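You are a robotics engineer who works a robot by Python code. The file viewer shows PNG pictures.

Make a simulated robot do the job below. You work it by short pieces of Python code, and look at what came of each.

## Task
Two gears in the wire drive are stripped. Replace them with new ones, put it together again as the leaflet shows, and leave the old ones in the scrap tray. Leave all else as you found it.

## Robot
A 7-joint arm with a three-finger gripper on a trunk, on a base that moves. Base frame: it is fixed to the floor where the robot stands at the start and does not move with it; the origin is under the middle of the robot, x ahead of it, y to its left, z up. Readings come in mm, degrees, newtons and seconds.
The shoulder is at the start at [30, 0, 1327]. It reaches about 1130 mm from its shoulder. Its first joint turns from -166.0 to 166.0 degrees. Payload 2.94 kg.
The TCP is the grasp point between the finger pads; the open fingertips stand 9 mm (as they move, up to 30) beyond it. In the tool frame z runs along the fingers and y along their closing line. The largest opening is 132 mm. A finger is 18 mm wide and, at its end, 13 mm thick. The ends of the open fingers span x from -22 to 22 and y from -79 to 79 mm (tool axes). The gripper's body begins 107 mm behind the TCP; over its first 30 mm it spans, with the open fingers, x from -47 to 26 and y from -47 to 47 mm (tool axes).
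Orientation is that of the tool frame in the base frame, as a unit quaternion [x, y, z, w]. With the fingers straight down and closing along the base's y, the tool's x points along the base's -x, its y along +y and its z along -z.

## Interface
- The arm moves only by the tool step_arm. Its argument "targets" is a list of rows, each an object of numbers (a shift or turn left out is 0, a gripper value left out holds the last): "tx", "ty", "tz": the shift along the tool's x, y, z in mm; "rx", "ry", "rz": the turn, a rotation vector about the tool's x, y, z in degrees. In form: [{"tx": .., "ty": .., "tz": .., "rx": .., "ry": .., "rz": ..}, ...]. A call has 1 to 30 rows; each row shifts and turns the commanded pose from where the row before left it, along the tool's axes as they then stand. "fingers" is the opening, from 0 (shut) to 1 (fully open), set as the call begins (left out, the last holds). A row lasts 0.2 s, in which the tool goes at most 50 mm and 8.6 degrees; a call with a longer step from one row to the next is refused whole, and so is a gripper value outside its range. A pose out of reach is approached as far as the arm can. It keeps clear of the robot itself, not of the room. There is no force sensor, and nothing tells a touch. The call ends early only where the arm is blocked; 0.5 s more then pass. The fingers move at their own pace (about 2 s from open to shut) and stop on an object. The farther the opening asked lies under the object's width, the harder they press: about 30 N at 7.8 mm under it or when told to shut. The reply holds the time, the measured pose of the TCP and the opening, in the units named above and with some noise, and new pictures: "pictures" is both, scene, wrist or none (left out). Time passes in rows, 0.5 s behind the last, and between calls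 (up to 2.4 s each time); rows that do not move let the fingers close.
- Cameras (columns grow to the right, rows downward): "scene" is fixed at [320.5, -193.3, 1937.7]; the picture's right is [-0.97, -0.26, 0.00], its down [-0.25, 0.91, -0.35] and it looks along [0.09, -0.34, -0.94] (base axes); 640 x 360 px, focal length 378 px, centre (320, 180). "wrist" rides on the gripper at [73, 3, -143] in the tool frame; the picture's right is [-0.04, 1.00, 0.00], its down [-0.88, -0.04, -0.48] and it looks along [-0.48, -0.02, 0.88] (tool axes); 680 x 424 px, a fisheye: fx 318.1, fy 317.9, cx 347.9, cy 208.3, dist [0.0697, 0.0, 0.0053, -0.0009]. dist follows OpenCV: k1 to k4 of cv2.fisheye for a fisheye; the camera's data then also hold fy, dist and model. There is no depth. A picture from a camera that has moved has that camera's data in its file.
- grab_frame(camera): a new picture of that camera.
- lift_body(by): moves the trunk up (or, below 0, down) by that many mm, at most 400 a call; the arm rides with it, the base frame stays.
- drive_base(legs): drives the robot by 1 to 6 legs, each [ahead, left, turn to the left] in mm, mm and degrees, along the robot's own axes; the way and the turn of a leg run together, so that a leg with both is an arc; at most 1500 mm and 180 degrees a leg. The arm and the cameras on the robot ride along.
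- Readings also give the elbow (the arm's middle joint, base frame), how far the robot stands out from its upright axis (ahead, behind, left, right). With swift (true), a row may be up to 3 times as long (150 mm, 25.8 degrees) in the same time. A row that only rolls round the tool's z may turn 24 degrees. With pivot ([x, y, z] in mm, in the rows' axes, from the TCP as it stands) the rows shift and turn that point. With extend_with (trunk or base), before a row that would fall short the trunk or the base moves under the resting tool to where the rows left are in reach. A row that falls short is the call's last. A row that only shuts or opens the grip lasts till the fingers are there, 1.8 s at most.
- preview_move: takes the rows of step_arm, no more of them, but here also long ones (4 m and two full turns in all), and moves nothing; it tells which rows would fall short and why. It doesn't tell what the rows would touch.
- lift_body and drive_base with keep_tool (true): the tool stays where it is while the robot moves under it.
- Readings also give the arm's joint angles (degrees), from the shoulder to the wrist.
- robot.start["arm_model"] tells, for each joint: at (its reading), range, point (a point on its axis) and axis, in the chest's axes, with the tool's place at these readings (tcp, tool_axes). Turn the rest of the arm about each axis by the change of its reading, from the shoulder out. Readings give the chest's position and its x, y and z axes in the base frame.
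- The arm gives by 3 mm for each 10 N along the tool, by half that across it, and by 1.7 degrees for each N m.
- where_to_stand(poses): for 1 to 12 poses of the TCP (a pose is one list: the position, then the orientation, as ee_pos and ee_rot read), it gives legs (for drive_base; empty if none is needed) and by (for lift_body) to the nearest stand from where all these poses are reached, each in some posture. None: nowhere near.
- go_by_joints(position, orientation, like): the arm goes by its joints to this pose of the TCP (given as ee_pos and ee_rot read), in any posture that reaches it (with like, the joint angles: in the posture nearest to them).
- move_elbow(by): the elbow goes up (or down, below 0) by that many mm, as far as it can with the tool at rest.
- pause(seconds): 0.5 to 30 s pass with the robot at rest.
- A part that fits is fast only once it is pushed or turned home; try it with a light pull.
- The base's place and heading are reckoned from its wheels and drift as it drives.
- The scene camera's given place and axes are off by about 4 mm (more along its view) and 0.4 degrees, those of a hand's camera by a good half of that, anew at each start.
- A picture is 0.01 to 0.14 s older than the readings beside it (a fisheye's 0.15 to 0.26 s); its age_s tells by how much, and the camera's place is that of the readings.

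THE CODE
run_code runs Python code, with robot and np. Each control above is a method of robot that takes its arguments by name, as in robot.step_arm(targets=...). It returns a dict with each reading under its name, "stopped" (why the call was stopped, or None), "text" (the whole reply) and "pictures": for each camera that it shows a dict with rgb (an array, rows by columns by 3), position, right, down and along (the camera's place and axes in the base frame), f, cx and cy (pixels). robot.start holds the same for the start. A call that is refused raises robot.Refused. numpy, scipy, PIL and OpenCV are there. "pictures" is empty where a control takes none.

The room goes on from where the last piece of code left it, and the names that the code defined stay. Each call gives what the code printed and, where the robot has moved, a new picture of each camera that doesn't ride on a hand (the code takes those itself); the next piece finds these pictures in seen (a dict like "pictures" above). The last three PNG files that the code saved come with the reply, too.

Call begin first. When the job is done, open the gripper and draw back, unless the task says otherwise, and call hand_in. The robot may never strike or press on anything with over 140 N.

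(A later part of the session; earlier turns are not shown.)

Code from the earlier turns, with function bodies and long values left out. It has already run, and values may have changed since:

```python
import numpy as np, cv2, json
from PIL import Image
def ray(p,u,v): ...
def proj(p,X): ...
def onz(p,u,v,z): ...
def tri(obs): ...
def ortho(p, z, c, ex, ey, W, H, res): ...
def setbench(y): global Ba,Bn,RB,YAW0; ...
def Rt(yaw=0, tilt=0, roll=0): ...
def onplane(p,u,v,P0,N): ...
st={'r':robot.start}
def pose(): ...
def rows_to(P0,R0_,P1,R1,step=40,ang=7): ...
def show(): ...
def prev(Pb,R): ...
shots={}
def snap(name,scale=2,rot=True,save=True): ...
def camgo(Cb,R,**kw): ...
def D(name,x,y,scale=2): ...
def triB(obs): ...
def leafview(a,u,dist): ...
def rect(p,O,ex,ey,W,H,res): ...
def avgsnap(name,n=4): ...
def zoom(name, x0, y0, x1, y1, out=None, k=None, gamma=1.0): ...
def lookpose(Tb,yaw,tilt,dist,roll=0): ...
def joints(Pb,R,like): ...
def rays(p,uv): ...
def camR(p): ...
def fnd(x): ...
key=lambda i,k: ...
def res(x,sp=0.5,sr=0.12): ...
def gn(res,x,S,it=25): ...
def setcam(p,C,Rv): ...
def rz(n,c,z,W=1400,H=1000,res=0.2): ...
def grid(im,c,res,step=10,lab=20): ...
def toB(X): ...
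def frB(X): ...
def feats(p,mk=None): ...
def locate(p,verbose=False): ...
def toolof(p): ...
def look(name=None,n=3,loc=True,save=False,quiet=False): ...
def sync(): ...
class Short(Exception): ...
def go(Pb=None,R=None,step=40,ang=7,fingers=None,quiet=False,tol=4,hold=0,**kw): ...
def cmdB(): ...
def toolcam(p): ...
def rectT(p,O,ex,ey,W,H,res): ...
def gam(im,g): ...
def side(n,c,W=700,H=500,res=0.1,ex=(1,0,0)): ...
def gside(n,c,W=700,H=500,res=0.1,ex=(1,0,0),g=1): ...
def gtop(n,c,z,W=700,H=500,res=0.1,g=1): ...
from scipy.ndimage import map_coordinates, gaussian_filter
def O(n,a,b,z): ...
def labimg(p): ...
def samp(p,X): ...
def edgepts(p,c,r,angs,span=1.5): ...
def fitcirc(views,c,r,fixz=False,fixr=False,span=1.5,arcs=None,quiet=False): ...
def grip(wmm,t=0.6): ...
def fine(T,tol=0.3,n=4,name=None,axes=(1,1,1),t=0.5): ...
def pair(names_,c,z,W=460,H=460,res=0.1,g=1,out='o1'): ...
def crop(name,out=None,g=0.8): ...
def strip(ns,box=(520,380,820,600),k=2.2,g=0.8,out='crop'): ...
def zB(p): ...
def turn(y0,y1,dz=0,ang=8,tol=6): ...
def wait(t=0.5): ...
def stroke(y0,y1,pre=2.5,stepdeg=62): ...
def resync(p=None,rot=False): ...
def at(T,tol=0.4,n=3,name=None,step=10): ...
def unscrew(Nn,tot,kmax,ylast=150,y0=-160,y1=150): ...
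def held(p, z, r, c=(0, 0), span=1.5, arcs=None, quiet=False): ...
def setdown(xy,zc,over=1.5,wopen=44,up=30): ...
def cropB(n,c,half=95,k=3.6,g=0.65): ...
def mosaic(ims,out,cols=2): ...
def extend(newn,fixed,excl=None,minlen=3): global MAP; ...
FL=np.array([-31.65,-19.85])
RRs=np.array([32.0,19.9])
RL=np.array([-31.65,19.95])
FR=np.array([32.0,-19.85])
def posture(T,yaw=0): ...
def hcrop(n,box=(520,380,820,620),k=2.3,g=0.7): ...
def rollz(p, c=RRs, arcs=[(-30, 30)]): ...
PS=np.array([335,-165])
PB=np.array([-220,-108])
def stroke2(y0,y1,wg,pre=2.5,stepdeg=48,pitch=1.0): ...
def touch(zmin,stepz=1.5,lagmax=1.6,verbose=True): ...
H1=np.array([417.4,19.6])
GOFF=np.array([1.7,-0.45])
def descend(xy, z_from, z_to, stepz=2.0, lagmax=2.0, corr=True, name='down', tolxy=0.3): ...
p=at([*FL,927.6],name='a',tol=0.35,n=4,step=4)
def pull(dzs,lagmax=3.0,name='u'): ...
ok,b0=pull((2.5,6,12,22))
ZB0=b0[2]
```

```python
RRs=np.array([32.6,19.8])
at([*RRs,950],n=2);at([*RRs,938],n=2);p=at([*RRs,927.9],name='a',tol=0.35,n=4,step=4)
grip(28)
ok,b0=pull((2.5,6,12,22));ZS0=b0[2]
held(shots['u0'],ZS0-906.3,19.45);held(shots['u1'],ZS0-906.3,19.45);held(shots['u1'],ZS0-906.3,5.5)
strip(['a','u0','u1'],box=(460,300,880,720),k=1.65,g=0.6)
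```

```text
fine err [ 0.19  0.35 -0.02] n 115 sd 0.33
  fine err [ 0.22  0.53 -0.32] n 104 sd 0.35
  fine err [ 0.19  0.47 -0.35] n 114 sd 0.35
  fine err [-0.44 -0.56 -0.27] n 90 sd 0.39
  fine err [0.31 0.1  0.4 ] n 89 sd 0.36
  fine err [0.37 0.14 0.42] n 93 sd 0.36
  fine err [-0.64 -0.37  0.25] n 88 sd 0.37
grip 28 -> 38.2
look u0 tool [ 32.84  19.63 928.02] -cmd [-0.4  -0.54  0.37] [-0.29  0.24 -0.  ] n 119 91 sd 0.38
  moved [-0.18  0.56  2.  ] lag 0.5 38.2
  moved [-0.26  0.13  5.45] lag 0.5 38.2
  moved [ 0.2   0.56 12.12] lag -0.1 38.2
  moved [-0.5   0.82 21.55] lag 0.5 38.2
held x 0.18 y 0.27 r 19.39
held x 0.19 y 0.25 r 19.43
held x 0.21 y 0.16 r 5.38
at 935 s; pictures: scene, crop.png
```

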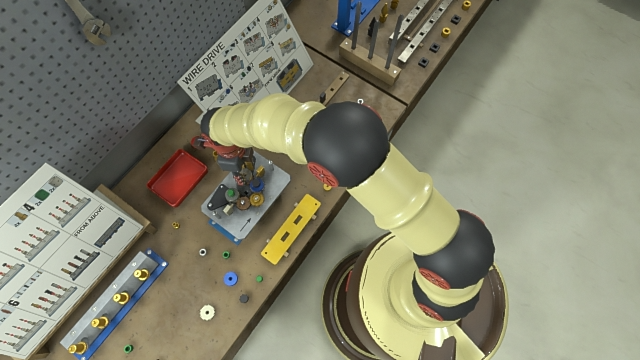

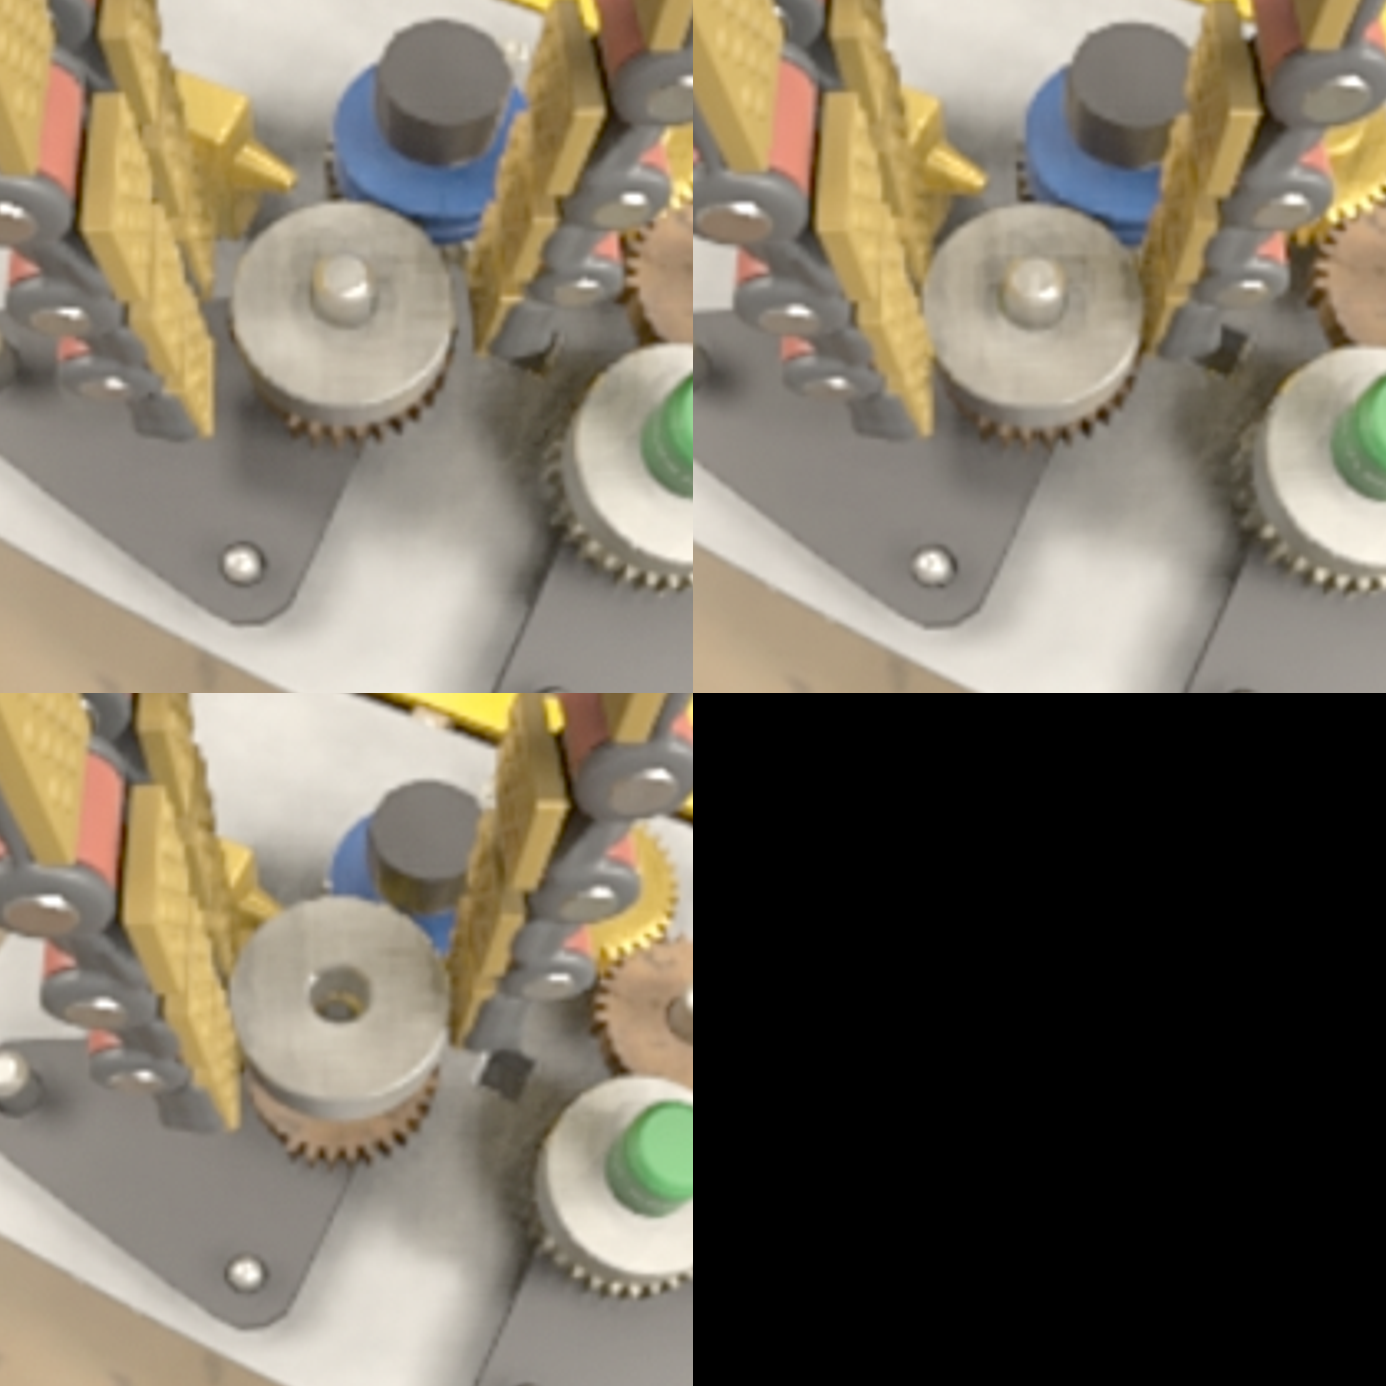

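```python
go(cmdB()+[0,0,55],step=12,quiet=True);go([150,-60,1005],Rt(-76));go([*PS,1005],Rt(0));go([*PS,870],step=30);wait();resync(look('a'))
setdown(PS,832.7,over=1.2,wopen=52,up=30);wait();look('b')
PSc=fitcirc(['b'],[*PS,811],19.45,fixz=True,span=2)[0]
strip(['down','b'],box=(460,300,880,720),k=1.65,g=0.7,out='o1')
go([*PS,1005],step=30);grip(132);go([0,-30,1005]);wait();resync()
go([0,0,965],Rt(0,-28));wait();resync(look('r1',n=6))
go([0,-50,965],Rt(0,12));wait();resync(look('r2',n=4))
Image.fromarray(grid(gam(rz('r1',(0,-10),896.3,1400,1200,0.1),0.6),(0,-10),0.1,10,10)).save('o2.png')
mosaic([gside('r2',(*FL,908),500,400,0.1,g=0.7),gside('r2',(*RRs,908),500,400,0.1,g=0.7)],'o3')
```

```text
go [ 150.  -60. 1005.] err [ 0.28 -1.19 -1.3 ] [ 0.    0.   -0.23] w 38.2 j [0.1, 42.5, 62.9] t 939.4
go [ 335. -165. 1005.] err [ 0.81 -0.25 -2.1 ] [-0.27  0.18 -0.08] w 38.2 j [-0.1, 42.2, -37.7] t 942.2
go [ 335. -165.  870.] err [-0.78  0.53 -1.2 ] [-0.38  0.16 -0.3 ] w 38.2 j [0.0, 27.3, -37.5] t 943.7
look a tool [ 332.8  -164.67  869.62] -cmd [-2.2   0.33 -0.38] [-0.21  0.39  0.06] n 11 9 sd 0.76
z off -0.61 6
look down tool [ 334.86 -164.63  834.19] -cmd [-0.14  0.37  2.07] [-0.11  0.09 -0.01] n 7 6 sd 0.74
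grip 52 -> 52.2
look rel tool [ 335.74 -164.82  831.58] -cmd [ 0.74  0.18 -0.53] [-0.22  0.14  0.07] n 7 4 sd 0.80
look b tool [ 335.08 -165.25  862.3 ] -cmd [ 0.08 -0.25  0.18] [-0.14  0.04 -0.07] n 10 8 sd 0.79
circle [ 334.4  -164.74  811.  ] r 19.55 med 0.10 72
go [ 335. -165. 1005.] err [ 2.62 -1.06 -0.9 ] [-0.13  0.09 -0.08] w 52.2 j [0.0, 42.2, -38.0] t 951.5
grip 132 -> 132.0
go [  -0.  -30. 1005.] err [ 0.83  1.65 -1.5 ] [ 0.    0.   -0.08] w 132.0 j [0.2, 43.8, 3.8] t 956.8
look None tool [  -0.18  -28.99 1005.2 ] -cmd [-0.18  1.01  0.2 ] [ 0.07  0.09 -0.07] n 282 257 sd 0.19
go [  0.   0. 965.] err [ 2.5 -3.3 -0.2] [ 0.05  0.25 -0.07] w 132.0 j [1.6, 76.2, 1.9] t 959.2
look r1 tool [  1.14  -0.12 964.48] -cmd [ 1.14 -0.12 -0.52] [-0.04  0.22 -0.  ] n 169 152 sd 0.20
go [ -0. -50. 965.] err [ 2.07 -1.21  0.1 ] [-0.    0.13 -0.17] w 132.0 j [-2.1, 22.4, 6.4] t 961.9
look r2 tool [  0.57 -52.03 966.14] -cmd [ 0.57 -2.03  1.14] [ 0.06  0.07 -0.17] n 250 223 sd 0.19
at 962 s; pictures: scene, o1.png, o2.png, o3.png
```

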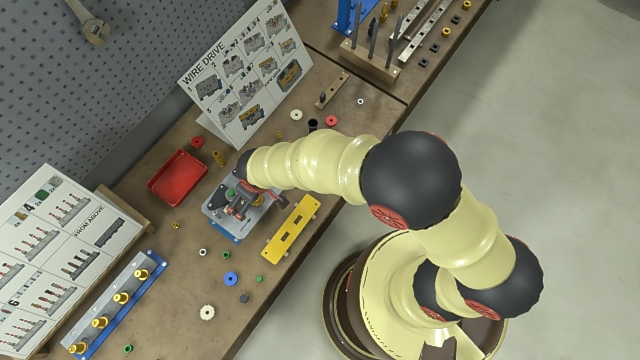

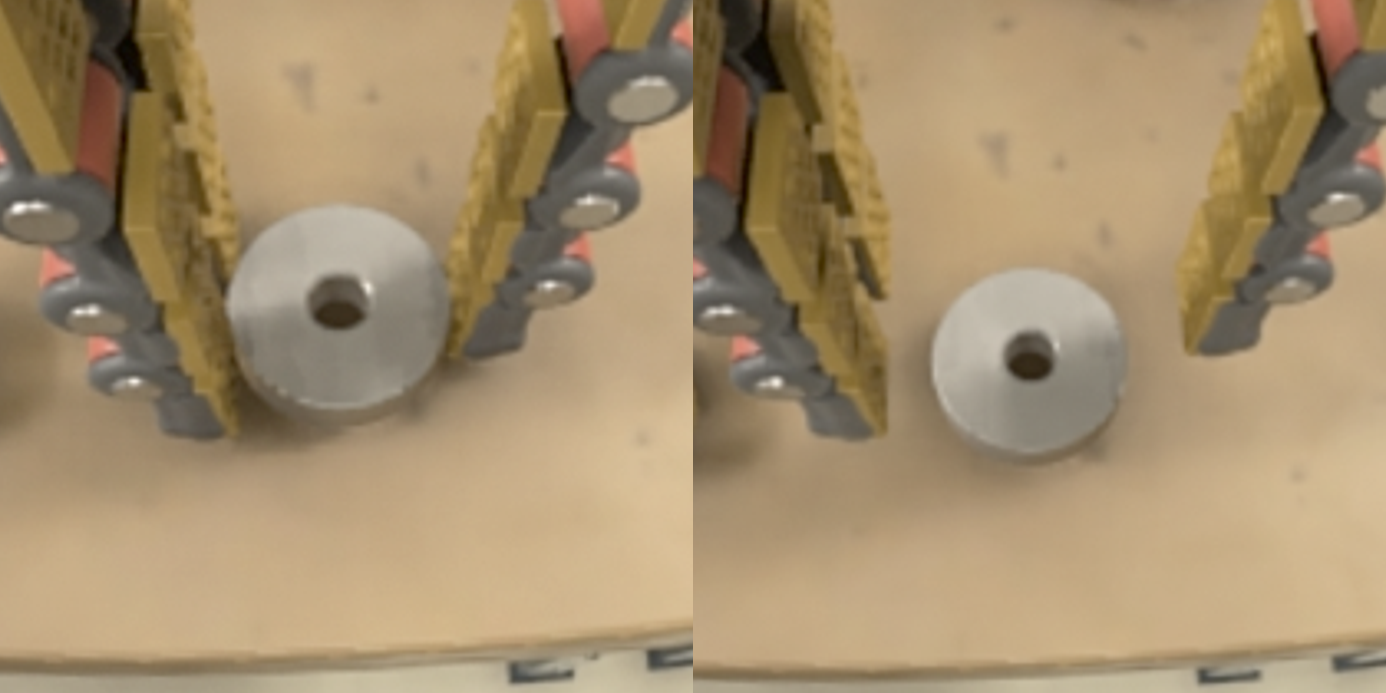

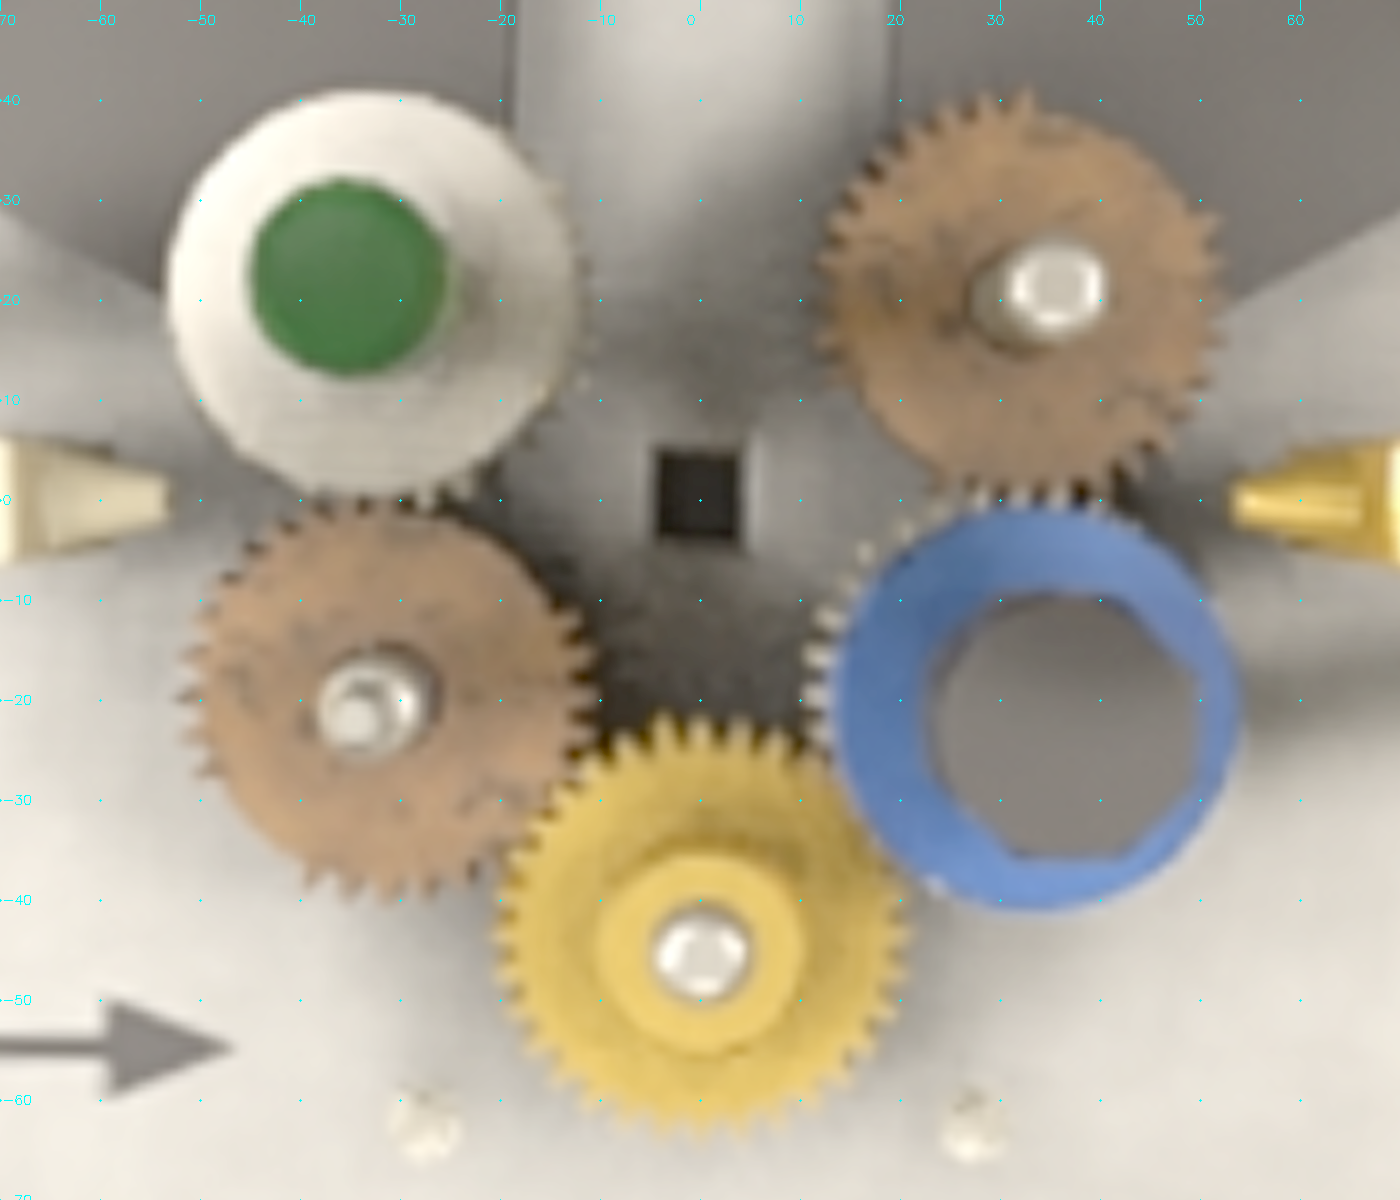

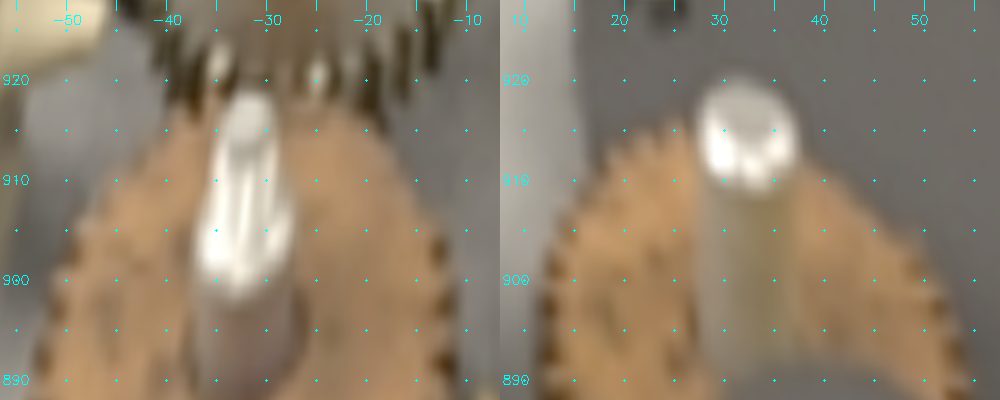

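```python
def phase(p,c,z,arcs=[(0,360)],N=32,rs=(19.6,20.0,20.4),ch=0,sign=1):
    # angle (deg, mod 360/N) of a tooth's middle in the B frame
    tot=0;out=[]
    for a,b in arcs:
        th=np.radians(np.arange(a,b,0.25))
        v=np.mean([samp(p,np.stack([c[0]+r*np.cos(th),c[1]+r*np.sin(th),z+0*th],-1))[:,ch] for r in rs],0)*sign
        v=v-gaussian_filter(v,360/N/0.25*0.6,mode='nearest')
        w=np.hanning(len(th)+2)[1:-1] if b-a<360 else np.ones(len(th))
        s=(w*v*np.exp(1j*N*th)).sum()/w.sum();tot+=s*(b-a);out.append((round(float(np.degrees(np.angle(s))/N%(360/N)),2),round(float(abs(s)),1)))
    return float(np.degrees(np.angle(tot))/N%(360/N)),out
PIN=np.array([0.15,-43.4])
fitcirc(['r1','r2','q3','q8','q1'],[*PIN,902.3],10,span=1.2)
for Nn in (30,31,32,33,34): print(Nn,phase(shots['r1'],PIN,896.3,N=Nn,ch=2),phase(shots['s3'],(324.1,62),810.8,N=Nn))
print('pin',phase(shots['r1'],PIN,896.3,[(60,120),(110,170),(180,270),(270,360)],ch=2))
print('FL',phase(shots['r1'],FL,896.3,[(-20,25),(100,150),(150,200),(250,300)],ch=2))
print('RR',phase(shots['r1'],RRs,896.3,[(90,140),(140,200),(290,340),(-30,30)],ch=2))
print('FR',phase(shots['r1'],FR,896.3,[(100,140),(140,190)]))
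print('RL',phase(shots['r1'],RL,896.3,[(-80,-40),(-40,30)]))
for n in ('q8','q9','q10','q7','q5','q4','q3'):
    cb=toB(shots[n]['position']);az=np.degrees(np.arctan2(cb[1]-RL[1],cb[0]-RL[0]));print(n,'RL',phase(shots[n],RL,896.3,[(az-50,az+50)],rs=(20.2,20.5,20.8)))
for n in ('q12','q0','q2','q3','r2'):
    cb=toB(shots[n]['position']);az=np.degrees(np.arctan2(cb[1]-FR[1],cb[0]-FR[0]));print(n,'FR',phase(shots[n],FR,896.3,[(az-15,az+50)],rs=(20.2,20.5,20.8)))
```

```text
circle [  0.23 -43.54 902.91] r 9.61 med 0.10 316
30 (6.565253080156039, [(6.57, 0.1)]) (2.2940124319489987, [(2.29, 0.5)])
31 (2.8525665000852074, [(2.85, 0.8)]) (8.81658527239965, [(8.82, 0.5)])
32 (10.889663215675895, [(10.89, 1.2)]) (0.725149898707417, [(0.73, 13.9)])
33 (8.47367488148282, [(8.47, 0.4)]) (0.845251930874727, [(0.85, 0.3)])
34 (3.237142162559617, [(3.24, 0.1)]) (1.506180650481333, [(1.51, 0.7)])
pin (10.836678674552191, [(7.97, 0.5), (10.17, 0.9), (10.87, 2.2), (0.03, 2.1)])
FL (10.886787549633802, [(6.17, 0.6), (9.48, 0.6), (10.92, 0.9), (0.91, 1.0)])
RR (0.7996192110300153, [(2.67, 0.5), (1.26, 0.6), (10.34, 0.5), (0.28, 0.6)])
FR (10.88885549901906, [(0.81, 4.2), (10.62, 13.7)])
RL (2.3970096905554845, [(2.25, 5.4), (3.13, 0.6)])
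q8 RL (10.216810122341506, [(10.22, 3.0)])
q9 RL (0.09320161481672648, [(0.09, 10.5)])
q10 RL (11.208078767058852, [(11.21, 14.3)])
q7 RL (1.2477326898530892, [(1.25, 1.0)])
q5 RL (9.871326263697087, [(9.87, 5.2)])
q4 RL (8.326721051436564, [(8.33, 1.3)])
q3 RL (1.5814357348965304, [(1.58, 1.4)])
q12 FR (10.124249679934527, [(10.12, 4.0)])
q0 FR (10.30325698165741, [(10.3, 13.3)])
q2 FR (10.200874734817864, [(10.2, 6.6)])
q3 FR (4.120477861219919, [(4.12, 3.3)])
r2 FR (9.769362503832689, [(9.77, 9.5)])
at 962 s; pictures: none, as the robot has not moved
```

```python
mosaic([grid(rz(n,(-60,230),802,700,560,0.35),(-60,230),0.35,10,40) for n in ('q0','c4','e10','k0')],'o1')
grip(48);go([*FL,985],Rt(28));wait();resync()
at([*FL,945],n=2);at([*FL,930],n=3);p=at([*FL,917.6],name='a',tol=0.35,n=4,step=4)
grip(30)
ok,b0=pull((2.5,6,12,20,32));ZG0=b0[2]
held(shots['u1'],ZG0-896.3,5.3)
strip(['a','u0','u1'],box=(460,300,880,720),k=1.65,g=0.6)
```

```text
grip 48 -> 48.0
go [-31.65 -19.85 985.  ] err [ 0.1  -0.52 -1.1 ] [0.   0.   0.24] w 48.0 j [0.1, 42.4, -21.2] t 966.3
look None tool [-31.14 -20.38 984.92] -cmd [ 0.51 -0.53 -0.08] [0.09 0.08 0.16] n 272 255 sd 0.23
  fine err [ 1.11 -0.83 -0.48] n 231 sd 0.22
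  fine err [0.04 0.06 0.38] n 222 sd 0.22
  fine err [-0.88 -0.17 -0.41] n 205 sd 0.23
  fine err [ 0.68 -0.14 -0.02] n 192 sd 0.24
  fine err [0.11 0.35 0.45] n 195 sd 0.25
  fine err [ 0.1   0.33 -0.55] n 173 sd 0.25
  fine err [-0.24  0.07  0.08] n 181 sd 0.23
grip 30 -> 37.9
look u0 tool [-31.02 -19.64 917.27] -cmd [ 0.39  0.28 -0.24] [-0.06  0.07  0.16] n 219 190 sd 0.22
  moved [-0.4   0.25  2.  ] lag 0.5 37.9
  moved [-0.22  0.22  5.16] lag 0.8 37.9
  moved [-0.34  0.21 11.29] lag 0.7 37.9
  moved [-0.5   0.05 19.88] lag 0.1 37.9
  moved [-0.19  0.24 31.46] lag 0.5 37.9
held x 0.67 y 0.29 r 5.35
at 987 s; pictures: scene, o1.png, crop.png
```

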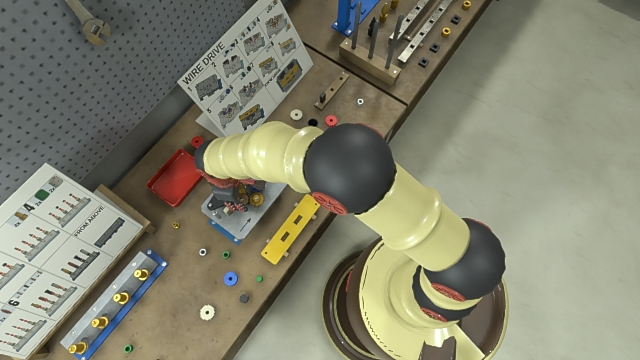

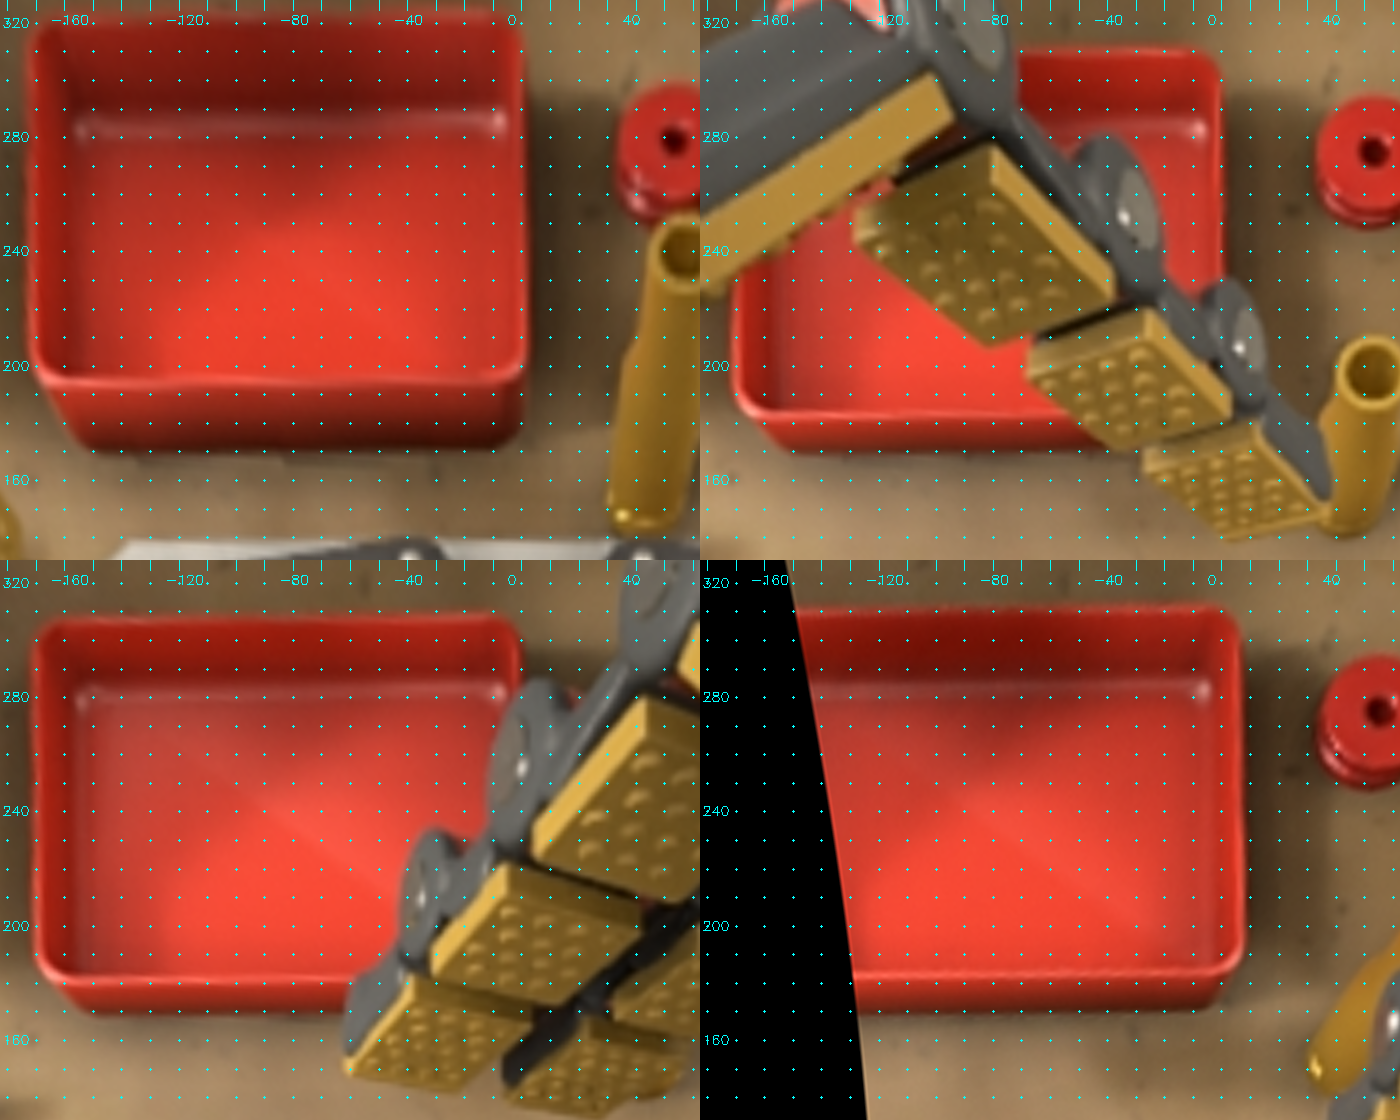

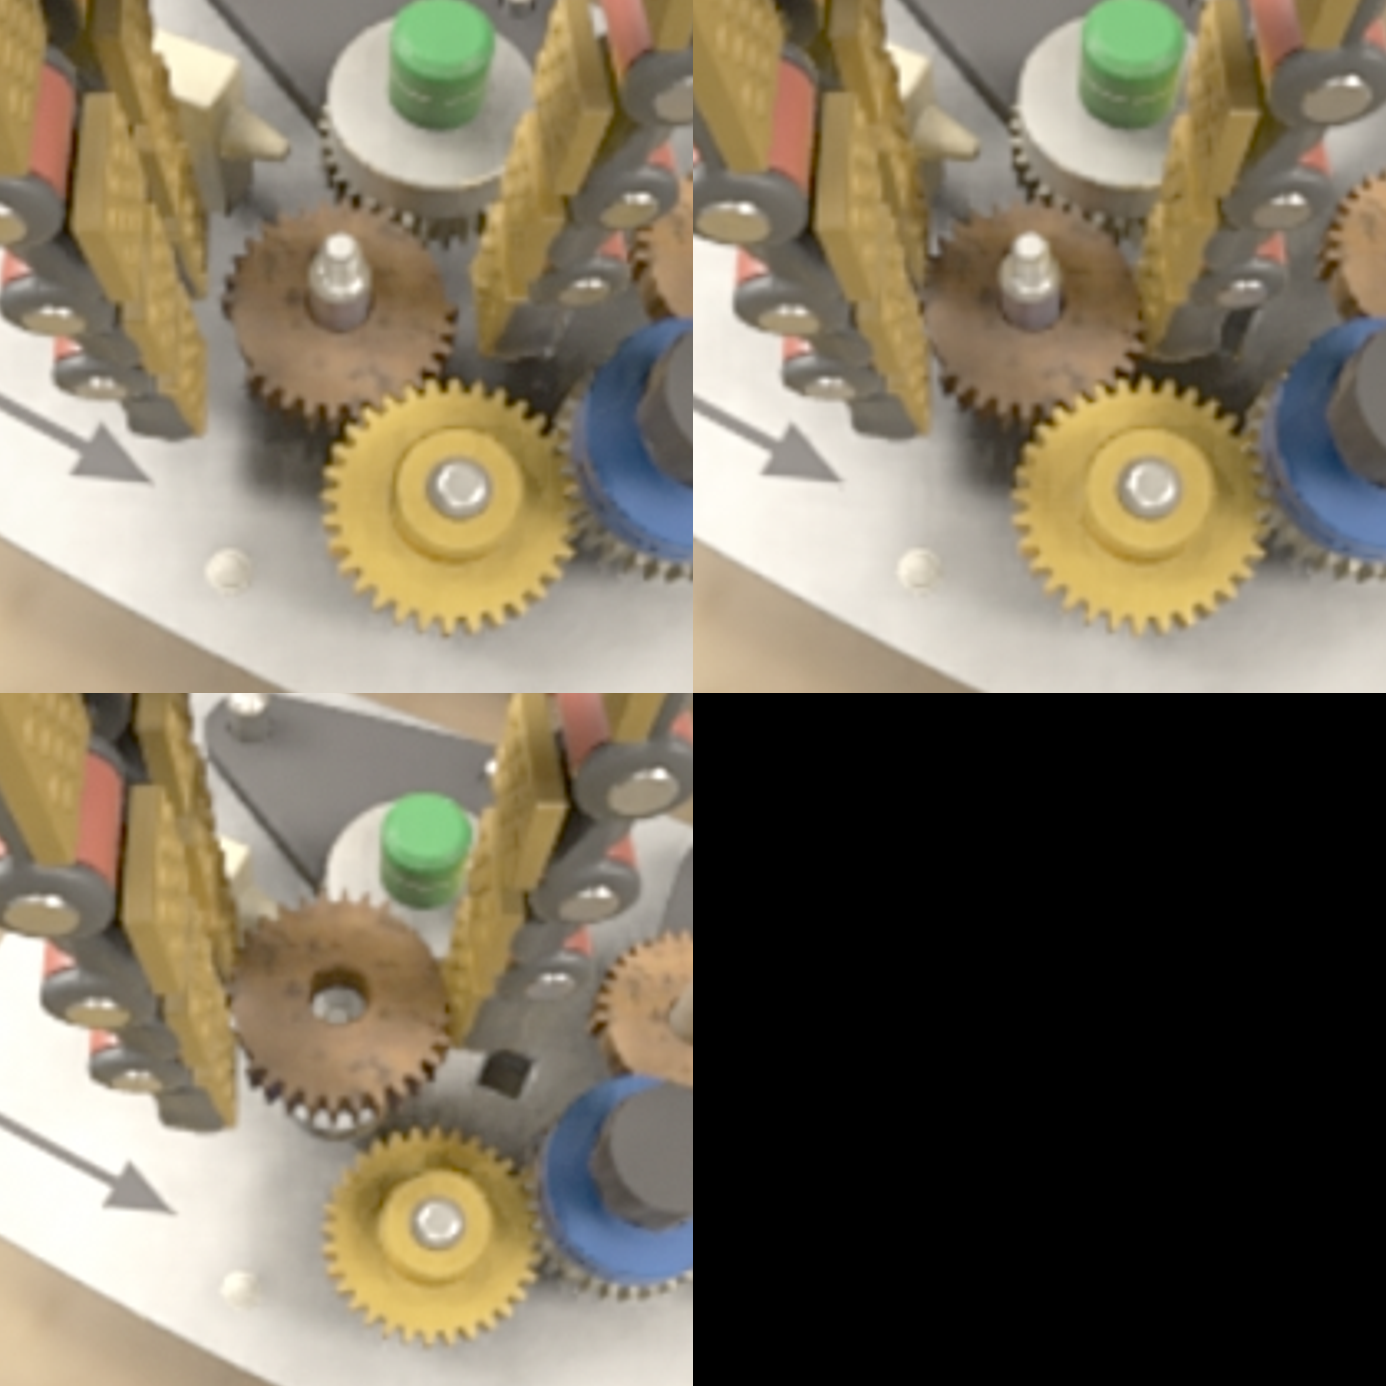

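```python
go(cmdB()+[0,0,55],step=12,quiet=True)
T1=np.array([-106,210]);T2=np.array([-56,250])
go([-60,80,1000],Rt(0));prev([*T1,835],Rt(0));prev([*T2,835],Rt(0))
go([*T1,1000]);go([*T1,890],step=25);wait();resync(look('a',save=True))
```

```text
go [ -60.   80. 1000.] err [0.61 0.86 0.7 ] [-0.11 -0.02  0.17] w 37.9 j [0.0, 51.5, 8.6] t 989.5
every row is in reach
every row is in reach
go [-106.  210. 1000.] err [ 0.32  1.33 -4.6 ] [-0.13  0.09  0.03] w 37.9 j [0.1, 65.3, 10.4] t 991.3
go [-106.  210.  890.] err [ 1.37  0.55 -1.3 ] [-0.02  0.11  0.03] w 37.9 j [0.2, 56.7, 10.3] t 993.5
look a tool [-105.09  210.03  889.71] -cmd [ 0.91  0.03 -0.29] [-0.05  0.11  0.01] n 16 8 sd 0.66
at 994 s; pictures: scene, a.png
```

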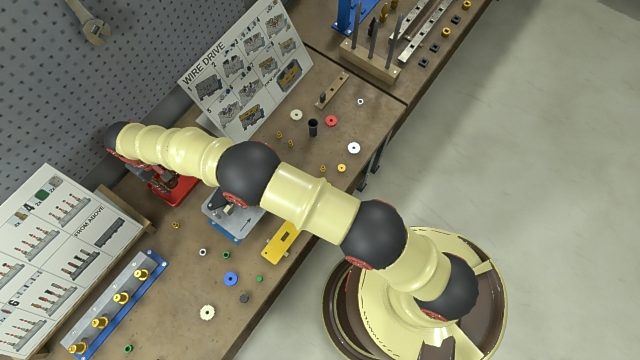

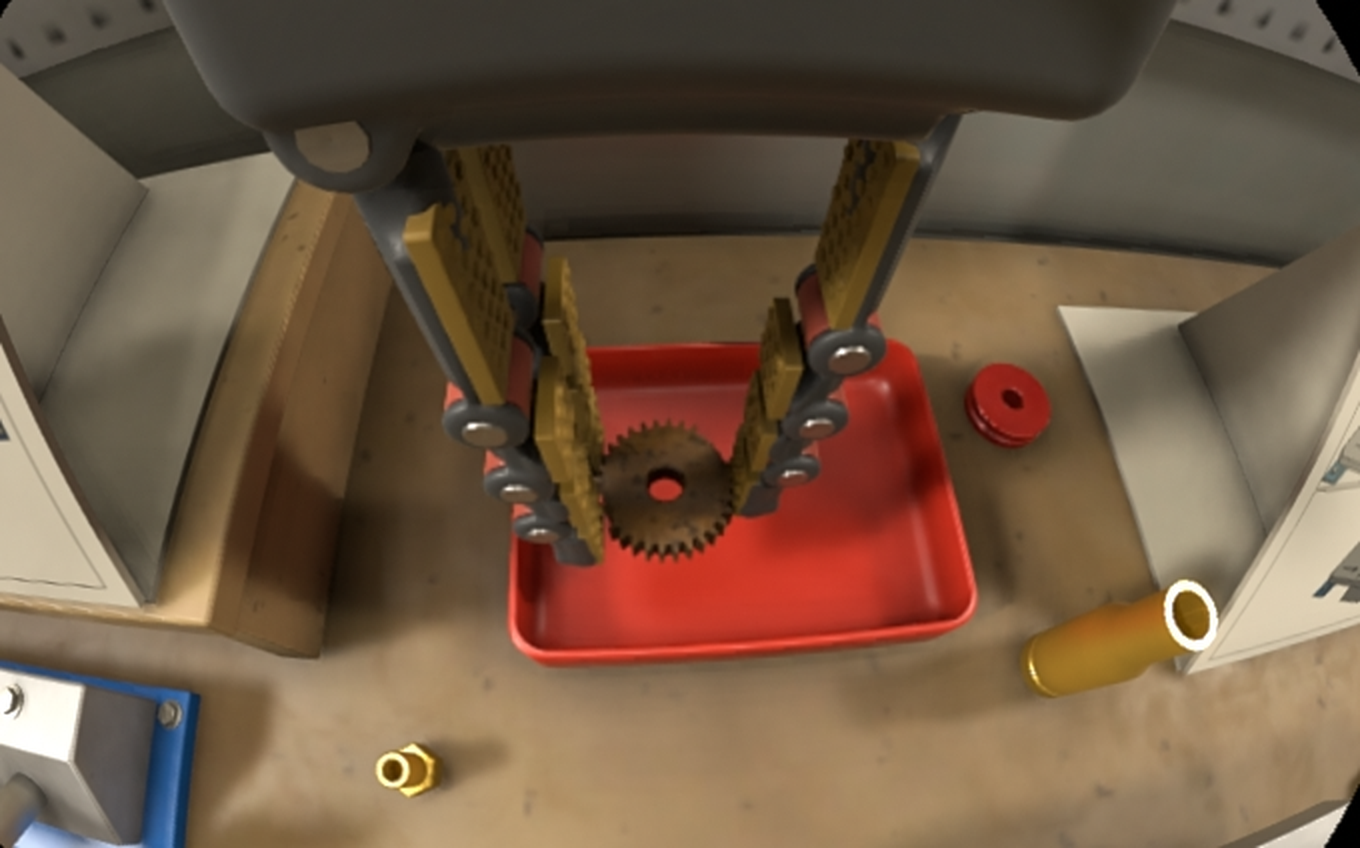

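```python
T1=np.array([-103,212])
go([*T1,841],step=10);p=touch(830,lagmax=1.3);ZT=zB(p)
go(cmdB()+[0,0,1.2],step=1,quiet=True);grip(47);go(cmdB()+[0,0,50],step=10,quiet=True);wait();look('b')
strip(['down','b'],box=(440,280,1000,700),k=1.25,g=0.7,out='o1')
go([*T1,1000],step=25);go([-30,60,1000],Rt(-76));go([*RRs,985],Rt(-152));wait();resync(look('c'))
c_,_=fitcirc(['c'],[*RRs,917],3.2,fixz=True)
at([*RRs,945],n=2);at([*RRs,930],n=3);p=at([*RRs,918.0],name='a',tol=0.35,n=4,step=4)
strip(['a'],box=(460,300,880,720),k=2.5,g=0.6)
```

```text
go [-103.  212.  841.] err [-0.52  0.69 -0.4 ] [-0.02  0.11  0.03] w 37.9 j [0.2, 53.9, 10.2] t 995.6
  cmd 838.8 z 838.11 lag -0.71 [-104.25  212.27] 3
  cmd 837.3 z 838.88 lag 1.56 [-103.48  212.23] 3
grip 47 -> 47.4
look b tool [-104.07  212.11  889.58] -cmd [ 0.5  -0.21  1.06] [-0.06  0.05  0.  ] n 20 7 sd 0.63
go [-103.  212. 1000.] err [ 0.75 -0.11  0.6 ] [-0.02  0.11  0.03] w 47.4 j [0.2, 65.6, 10.1] t 1003.6
go [ -30.   60. 1000.] err [ 1.67 -0.79 -0.7 ] [ 0.26  0.25 -0.07] w 47.4 j [0.4, 49.1, 81.7] t 1006.2
go [ 32.6  19.8 985. ] err [ 3.26  0.55 -0.8 ] [ 0.31  0.14 -0.33] w 47.4 j [0.3, 44.4, 152.2] t 1008.8
look c tool [ 33.76  20.07 984.37] -cmd [ 1.16  0.27 -0.63] [ 0.13  0.05 -0.14] n 212 178 sd 0.31
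circle [ 32.01  20.56 917.  ] r 4.35 med 0.13 74
  fine err [ 0.07 -0.07 -0.68] n 121 sd 0.32
  fine err [0.15 0.31 0.05] n 110 sd 0.37
  fine err [-0.02 -0.42  0.02] n 91 sd 0.41
  fine err [-0.11 -0.49 -0.01] n 91 sd 0.36
  fine err [0.73 0.39 0.4 ] n 90 sd 0.36
  fine err [-0.61 -0.13 -0.55] n 81 sd 0.38
  fine err [ 0.22 -0.63  0.17] n 81 sd 0.37
  fine err [-0.49  0.31 -0.09] n 76 sd 0.38
  fine err [-0.43  0.32 -0.16] n 75 sd 0.38
at 1019 s; pictures: scene, o1.png, crop.png
```

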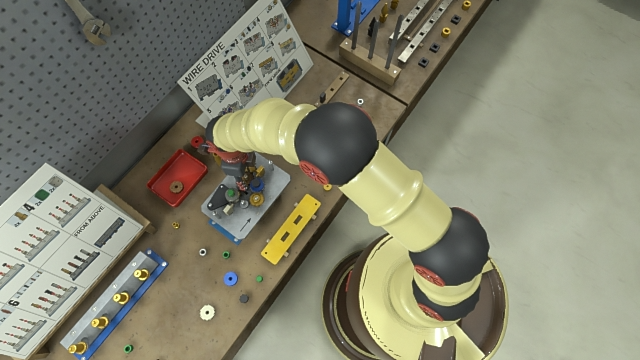

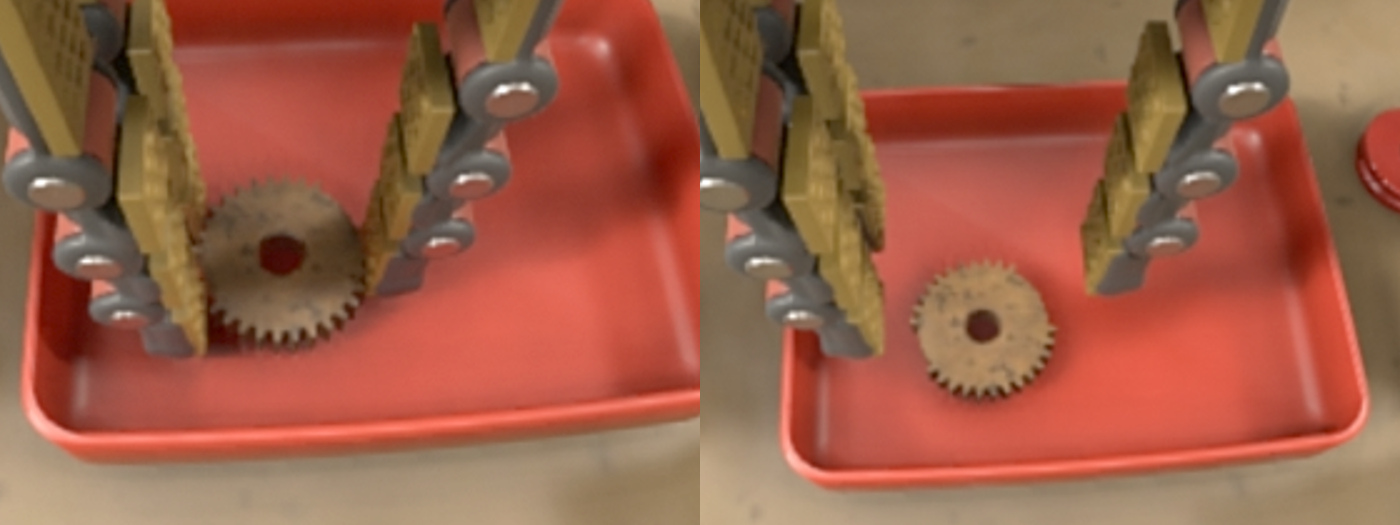

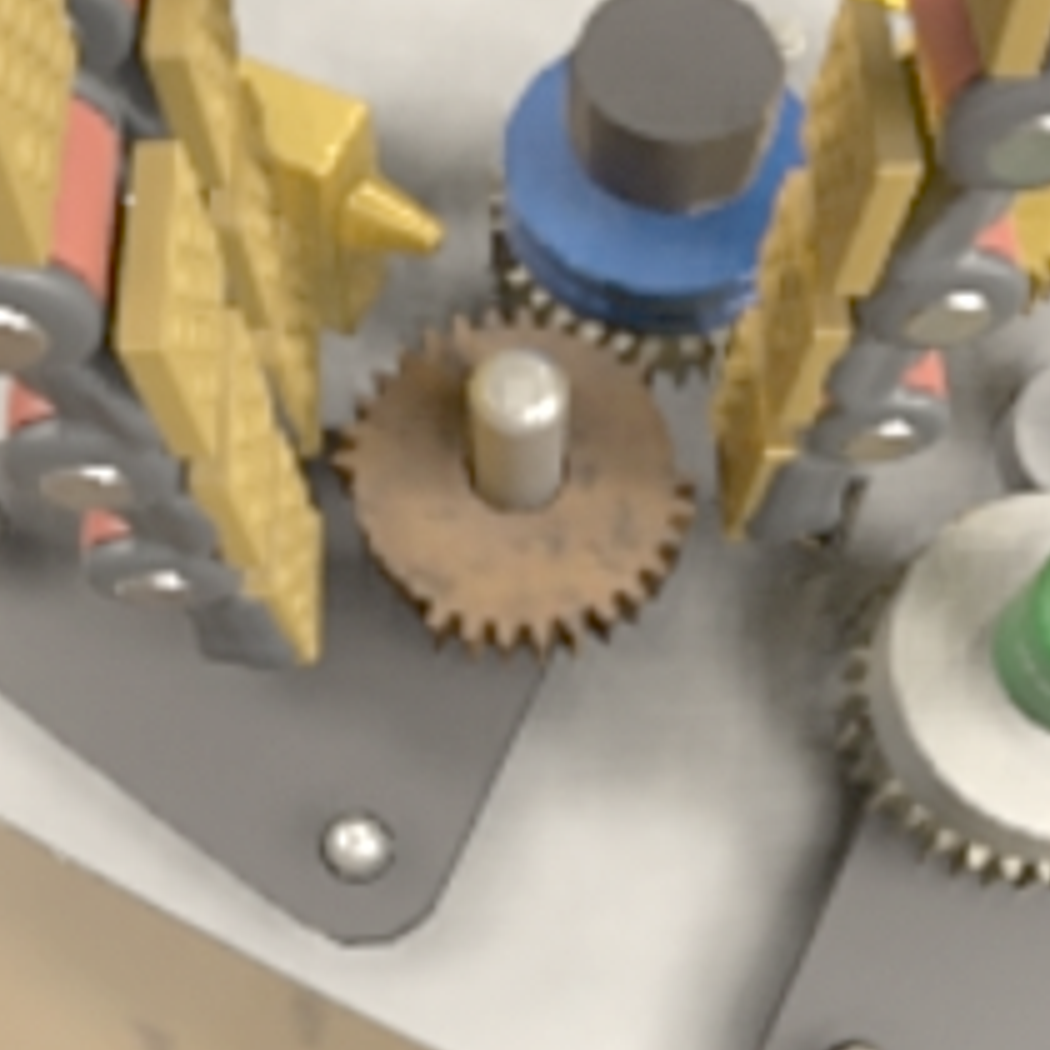

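```python
grip(30)
ok,b0=pull((2.5,6,12,20,34));ZG1=b0[2]
held(shots['u1'],ZG1-896.3,5.3)
strip(['u0','u1'],box=(460,300,880,720),k=1.65,g=0.6)
```

```text
grip 30 -> 38.0
look u0 tool [ 32.58  19.46 917.88] -cmd [-0.46 -0.03 -0.28] [-0.18  0.12 -0.07] n 98 74 sd 0.38
  moved [-0.54  0.1   1.97] lag 0.5 38.0
  moved [-0.35 -0.25  5.52] lag 0.5 38.0
  moved [-0.14 -0.1  11.18] lag 0.8 38.0
  moved [-0.69 -0.29 19.39] lag 0.6 38.0
  moved [-0.22  0.57 33.52] lag 0.5 38.0
held x 0.97 y 0.11 r 5.33
at 1031 s; pictures: scene, crop.png
```

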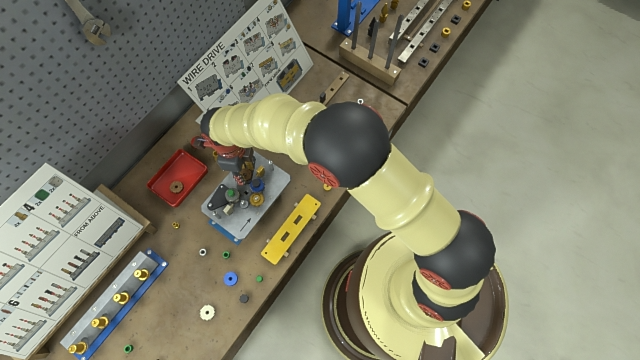

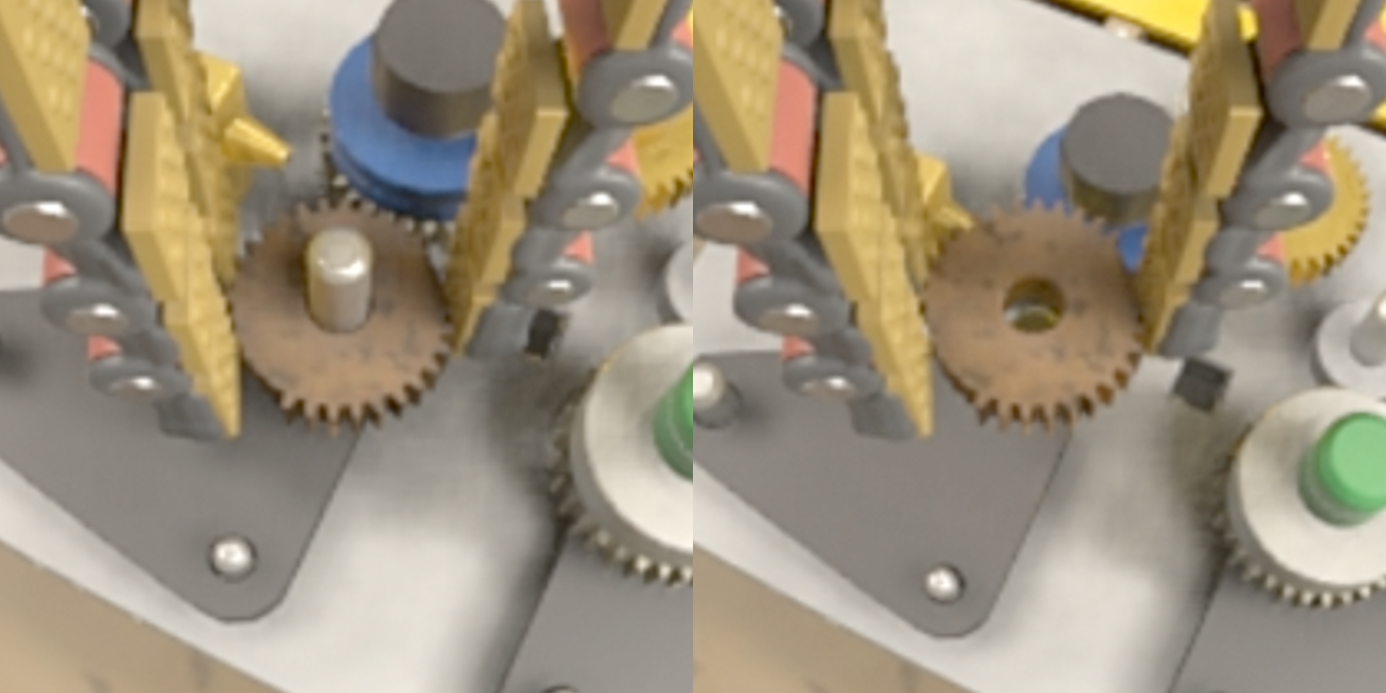

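```python
go(cmdB()+[0,0,50],step=12,quiet=True);go([-10,80,1002],Rt(-76));T2=np.array([-52,252]);go([*T2,1000],Rt(0));go([*T2,890],step=25);wait();resync(look('a'))
go([*T2,843],step=10);go([*T2,835.0],step=2,tol=8);wait();look('down')
grip(47);go(cmdB()+[0,0,60],step=10,quiet=True);wait();look('b')
strip(['down','b'],box=(300,280,900,720),k=1.15,g=0.7,out='o1')
go([*T2,1000],step=25);grip(100);go([0,0,1000]);wait();resync()
go([0,0,965],Rt(0,-28));wait();resync(look('r3',n=4))
go([-20,0,965],Rt(-90,0));wait();resync(look('r4',n=4))
go([20,0,965],Rt(90,0));wait();resync(look('r5',n=4))
go([0,-40,965],Rt(0,10));wait();resync(look('r6',n=4))
mosaic([cropB(n,[0,0,895],110,3.2) for n in ('r3','r4','r5','r6')],'o2')
mosaic([gtop(n,c,z,300,300,0.06,0.9) for c,z in ((FL,916),(RRs,916)) for n in ('r3','r4','r5','r6')],'o3',4)
```

```text
go [ -10.   80. 1002.] err [-0.87  0.22 -0.8 ] [-0.15  0.21 -0.23] w 38.0 j [0.4, 51.4, 80.0] t 1034.7
go [ -52.  252. 1000.] err [ 0.4   0.75 -1.1 ] [ 0.28  0.4  -0.08] w 38.0 j [0.5, 69.7, 6.0] t 1037.4
go [-52. 252. 890.] err [ 0.54 -0.17 -0.3 ] [ 0.16  0.38 -0.3 ] w 38.0 j [0.5, 61.4, 6.0] t 1039.1
look a tool [-51.43 250.94 889.54] -cmd [ 0.57 -1.06 -0.46] [ 0.22  0.33 -0.29] n 17 11 sd 0.67
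go [-52. 252. 843.] err [-1.29  0.42  1.2 ] [ 0.16  0.38 -0.3 ] w 38.0 j [0.5, 58.9, 6.1] t 1041.0
go [-52. 252. 835.] err [-1.02  1.38  1.8 ] [ 0.05  0.36 -0.3 ] w 38.0 j [0.5, 58.7, 6.2] t 1041.9
look down tool [-54.9  253.75 837.26] -cmd [-2.9   1.75  2.26] [ 0.01  0.23 -0.11] n 5 None sd 9.00
grip 47 -> 47.2
look b tool [-52.93 251.97 896.2 ] -cmd [-0.93 -0.03  1.2 ] [ 0.06  0.25 -0.34] n 16 9 sd 0.80
go [ -52.  252. 1000.] err [ 0.55  0.91 -0.1 ] [ 0.05  0.36 -0.08] w 47.2 j [0.4, 70.2, 6.3] t 1048.0
grip 100 -> 99.8
go [   0.    0. 1000.] err [-1.09  0.79  0.4 ] [-0.18  0.32 -0.08] w 99.8 j [0.5, 45.7, 3.5] t 1052.5
look None tool [  -1.98    0.67 1001.91] -cmd [-1.98  0.67  1.91] [-0.22  0.32 -0.17] n 270 237 sd 0.18
go [  0.   0. 965.] err [ 0.66  1.24 -4.7 ] [-0.17  0.24  0.05] w 99.8 j [1.7, 76.6, 2.0] t 1055.5
look r3 tool [ -0.85   1.41 961.94] -cmd [-0.85  1.41 -3.06] [-0.2   0.31  0.07] n 175 157 sd 0.19
go [-20.   0. 965.] err [ 2.88 -2.66 -0.1 ] [ 0.26  0.38 -0.13] w 99.8 j [0.5, 41.0, 95.2] t 1059.9
look r4 tool [-18.14  -1.16 966.  ] -cmd [ 1.86 -1.16  1.  ] [ 0.09  0.33 -0.13] n 121 101 sd 0.30
go [ 20.  -0. 965.] err [ 0.29 -0.26  0.7 ] [ 0.2   0.28 -0.13] w 99.8 j [0.6, 41.1, -88.8] t 1066.1
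look r5 tool [ 19.76  -0.91 966.07] -cmd [-0.24 -0.91  1.07] [-0.08  0.15  0.22] n 80 63 sd 0.33
go [ -0. -40. 965.] err [ 0.9   1.09 -0.8 ] [-0.15 -0.28 -0.05] w 99.8 j [-2.1, 25.5, 6.4] t 1069.6
look r6 tool [ -0.73 -40.   964.76] -cmd [-0.73 -0.   -0.24] [-0.1  -0.16  0.04] n 233 208 sd 0.20
at 1070 s; pictures: scene, o1.png, o2.png, o3.png
```

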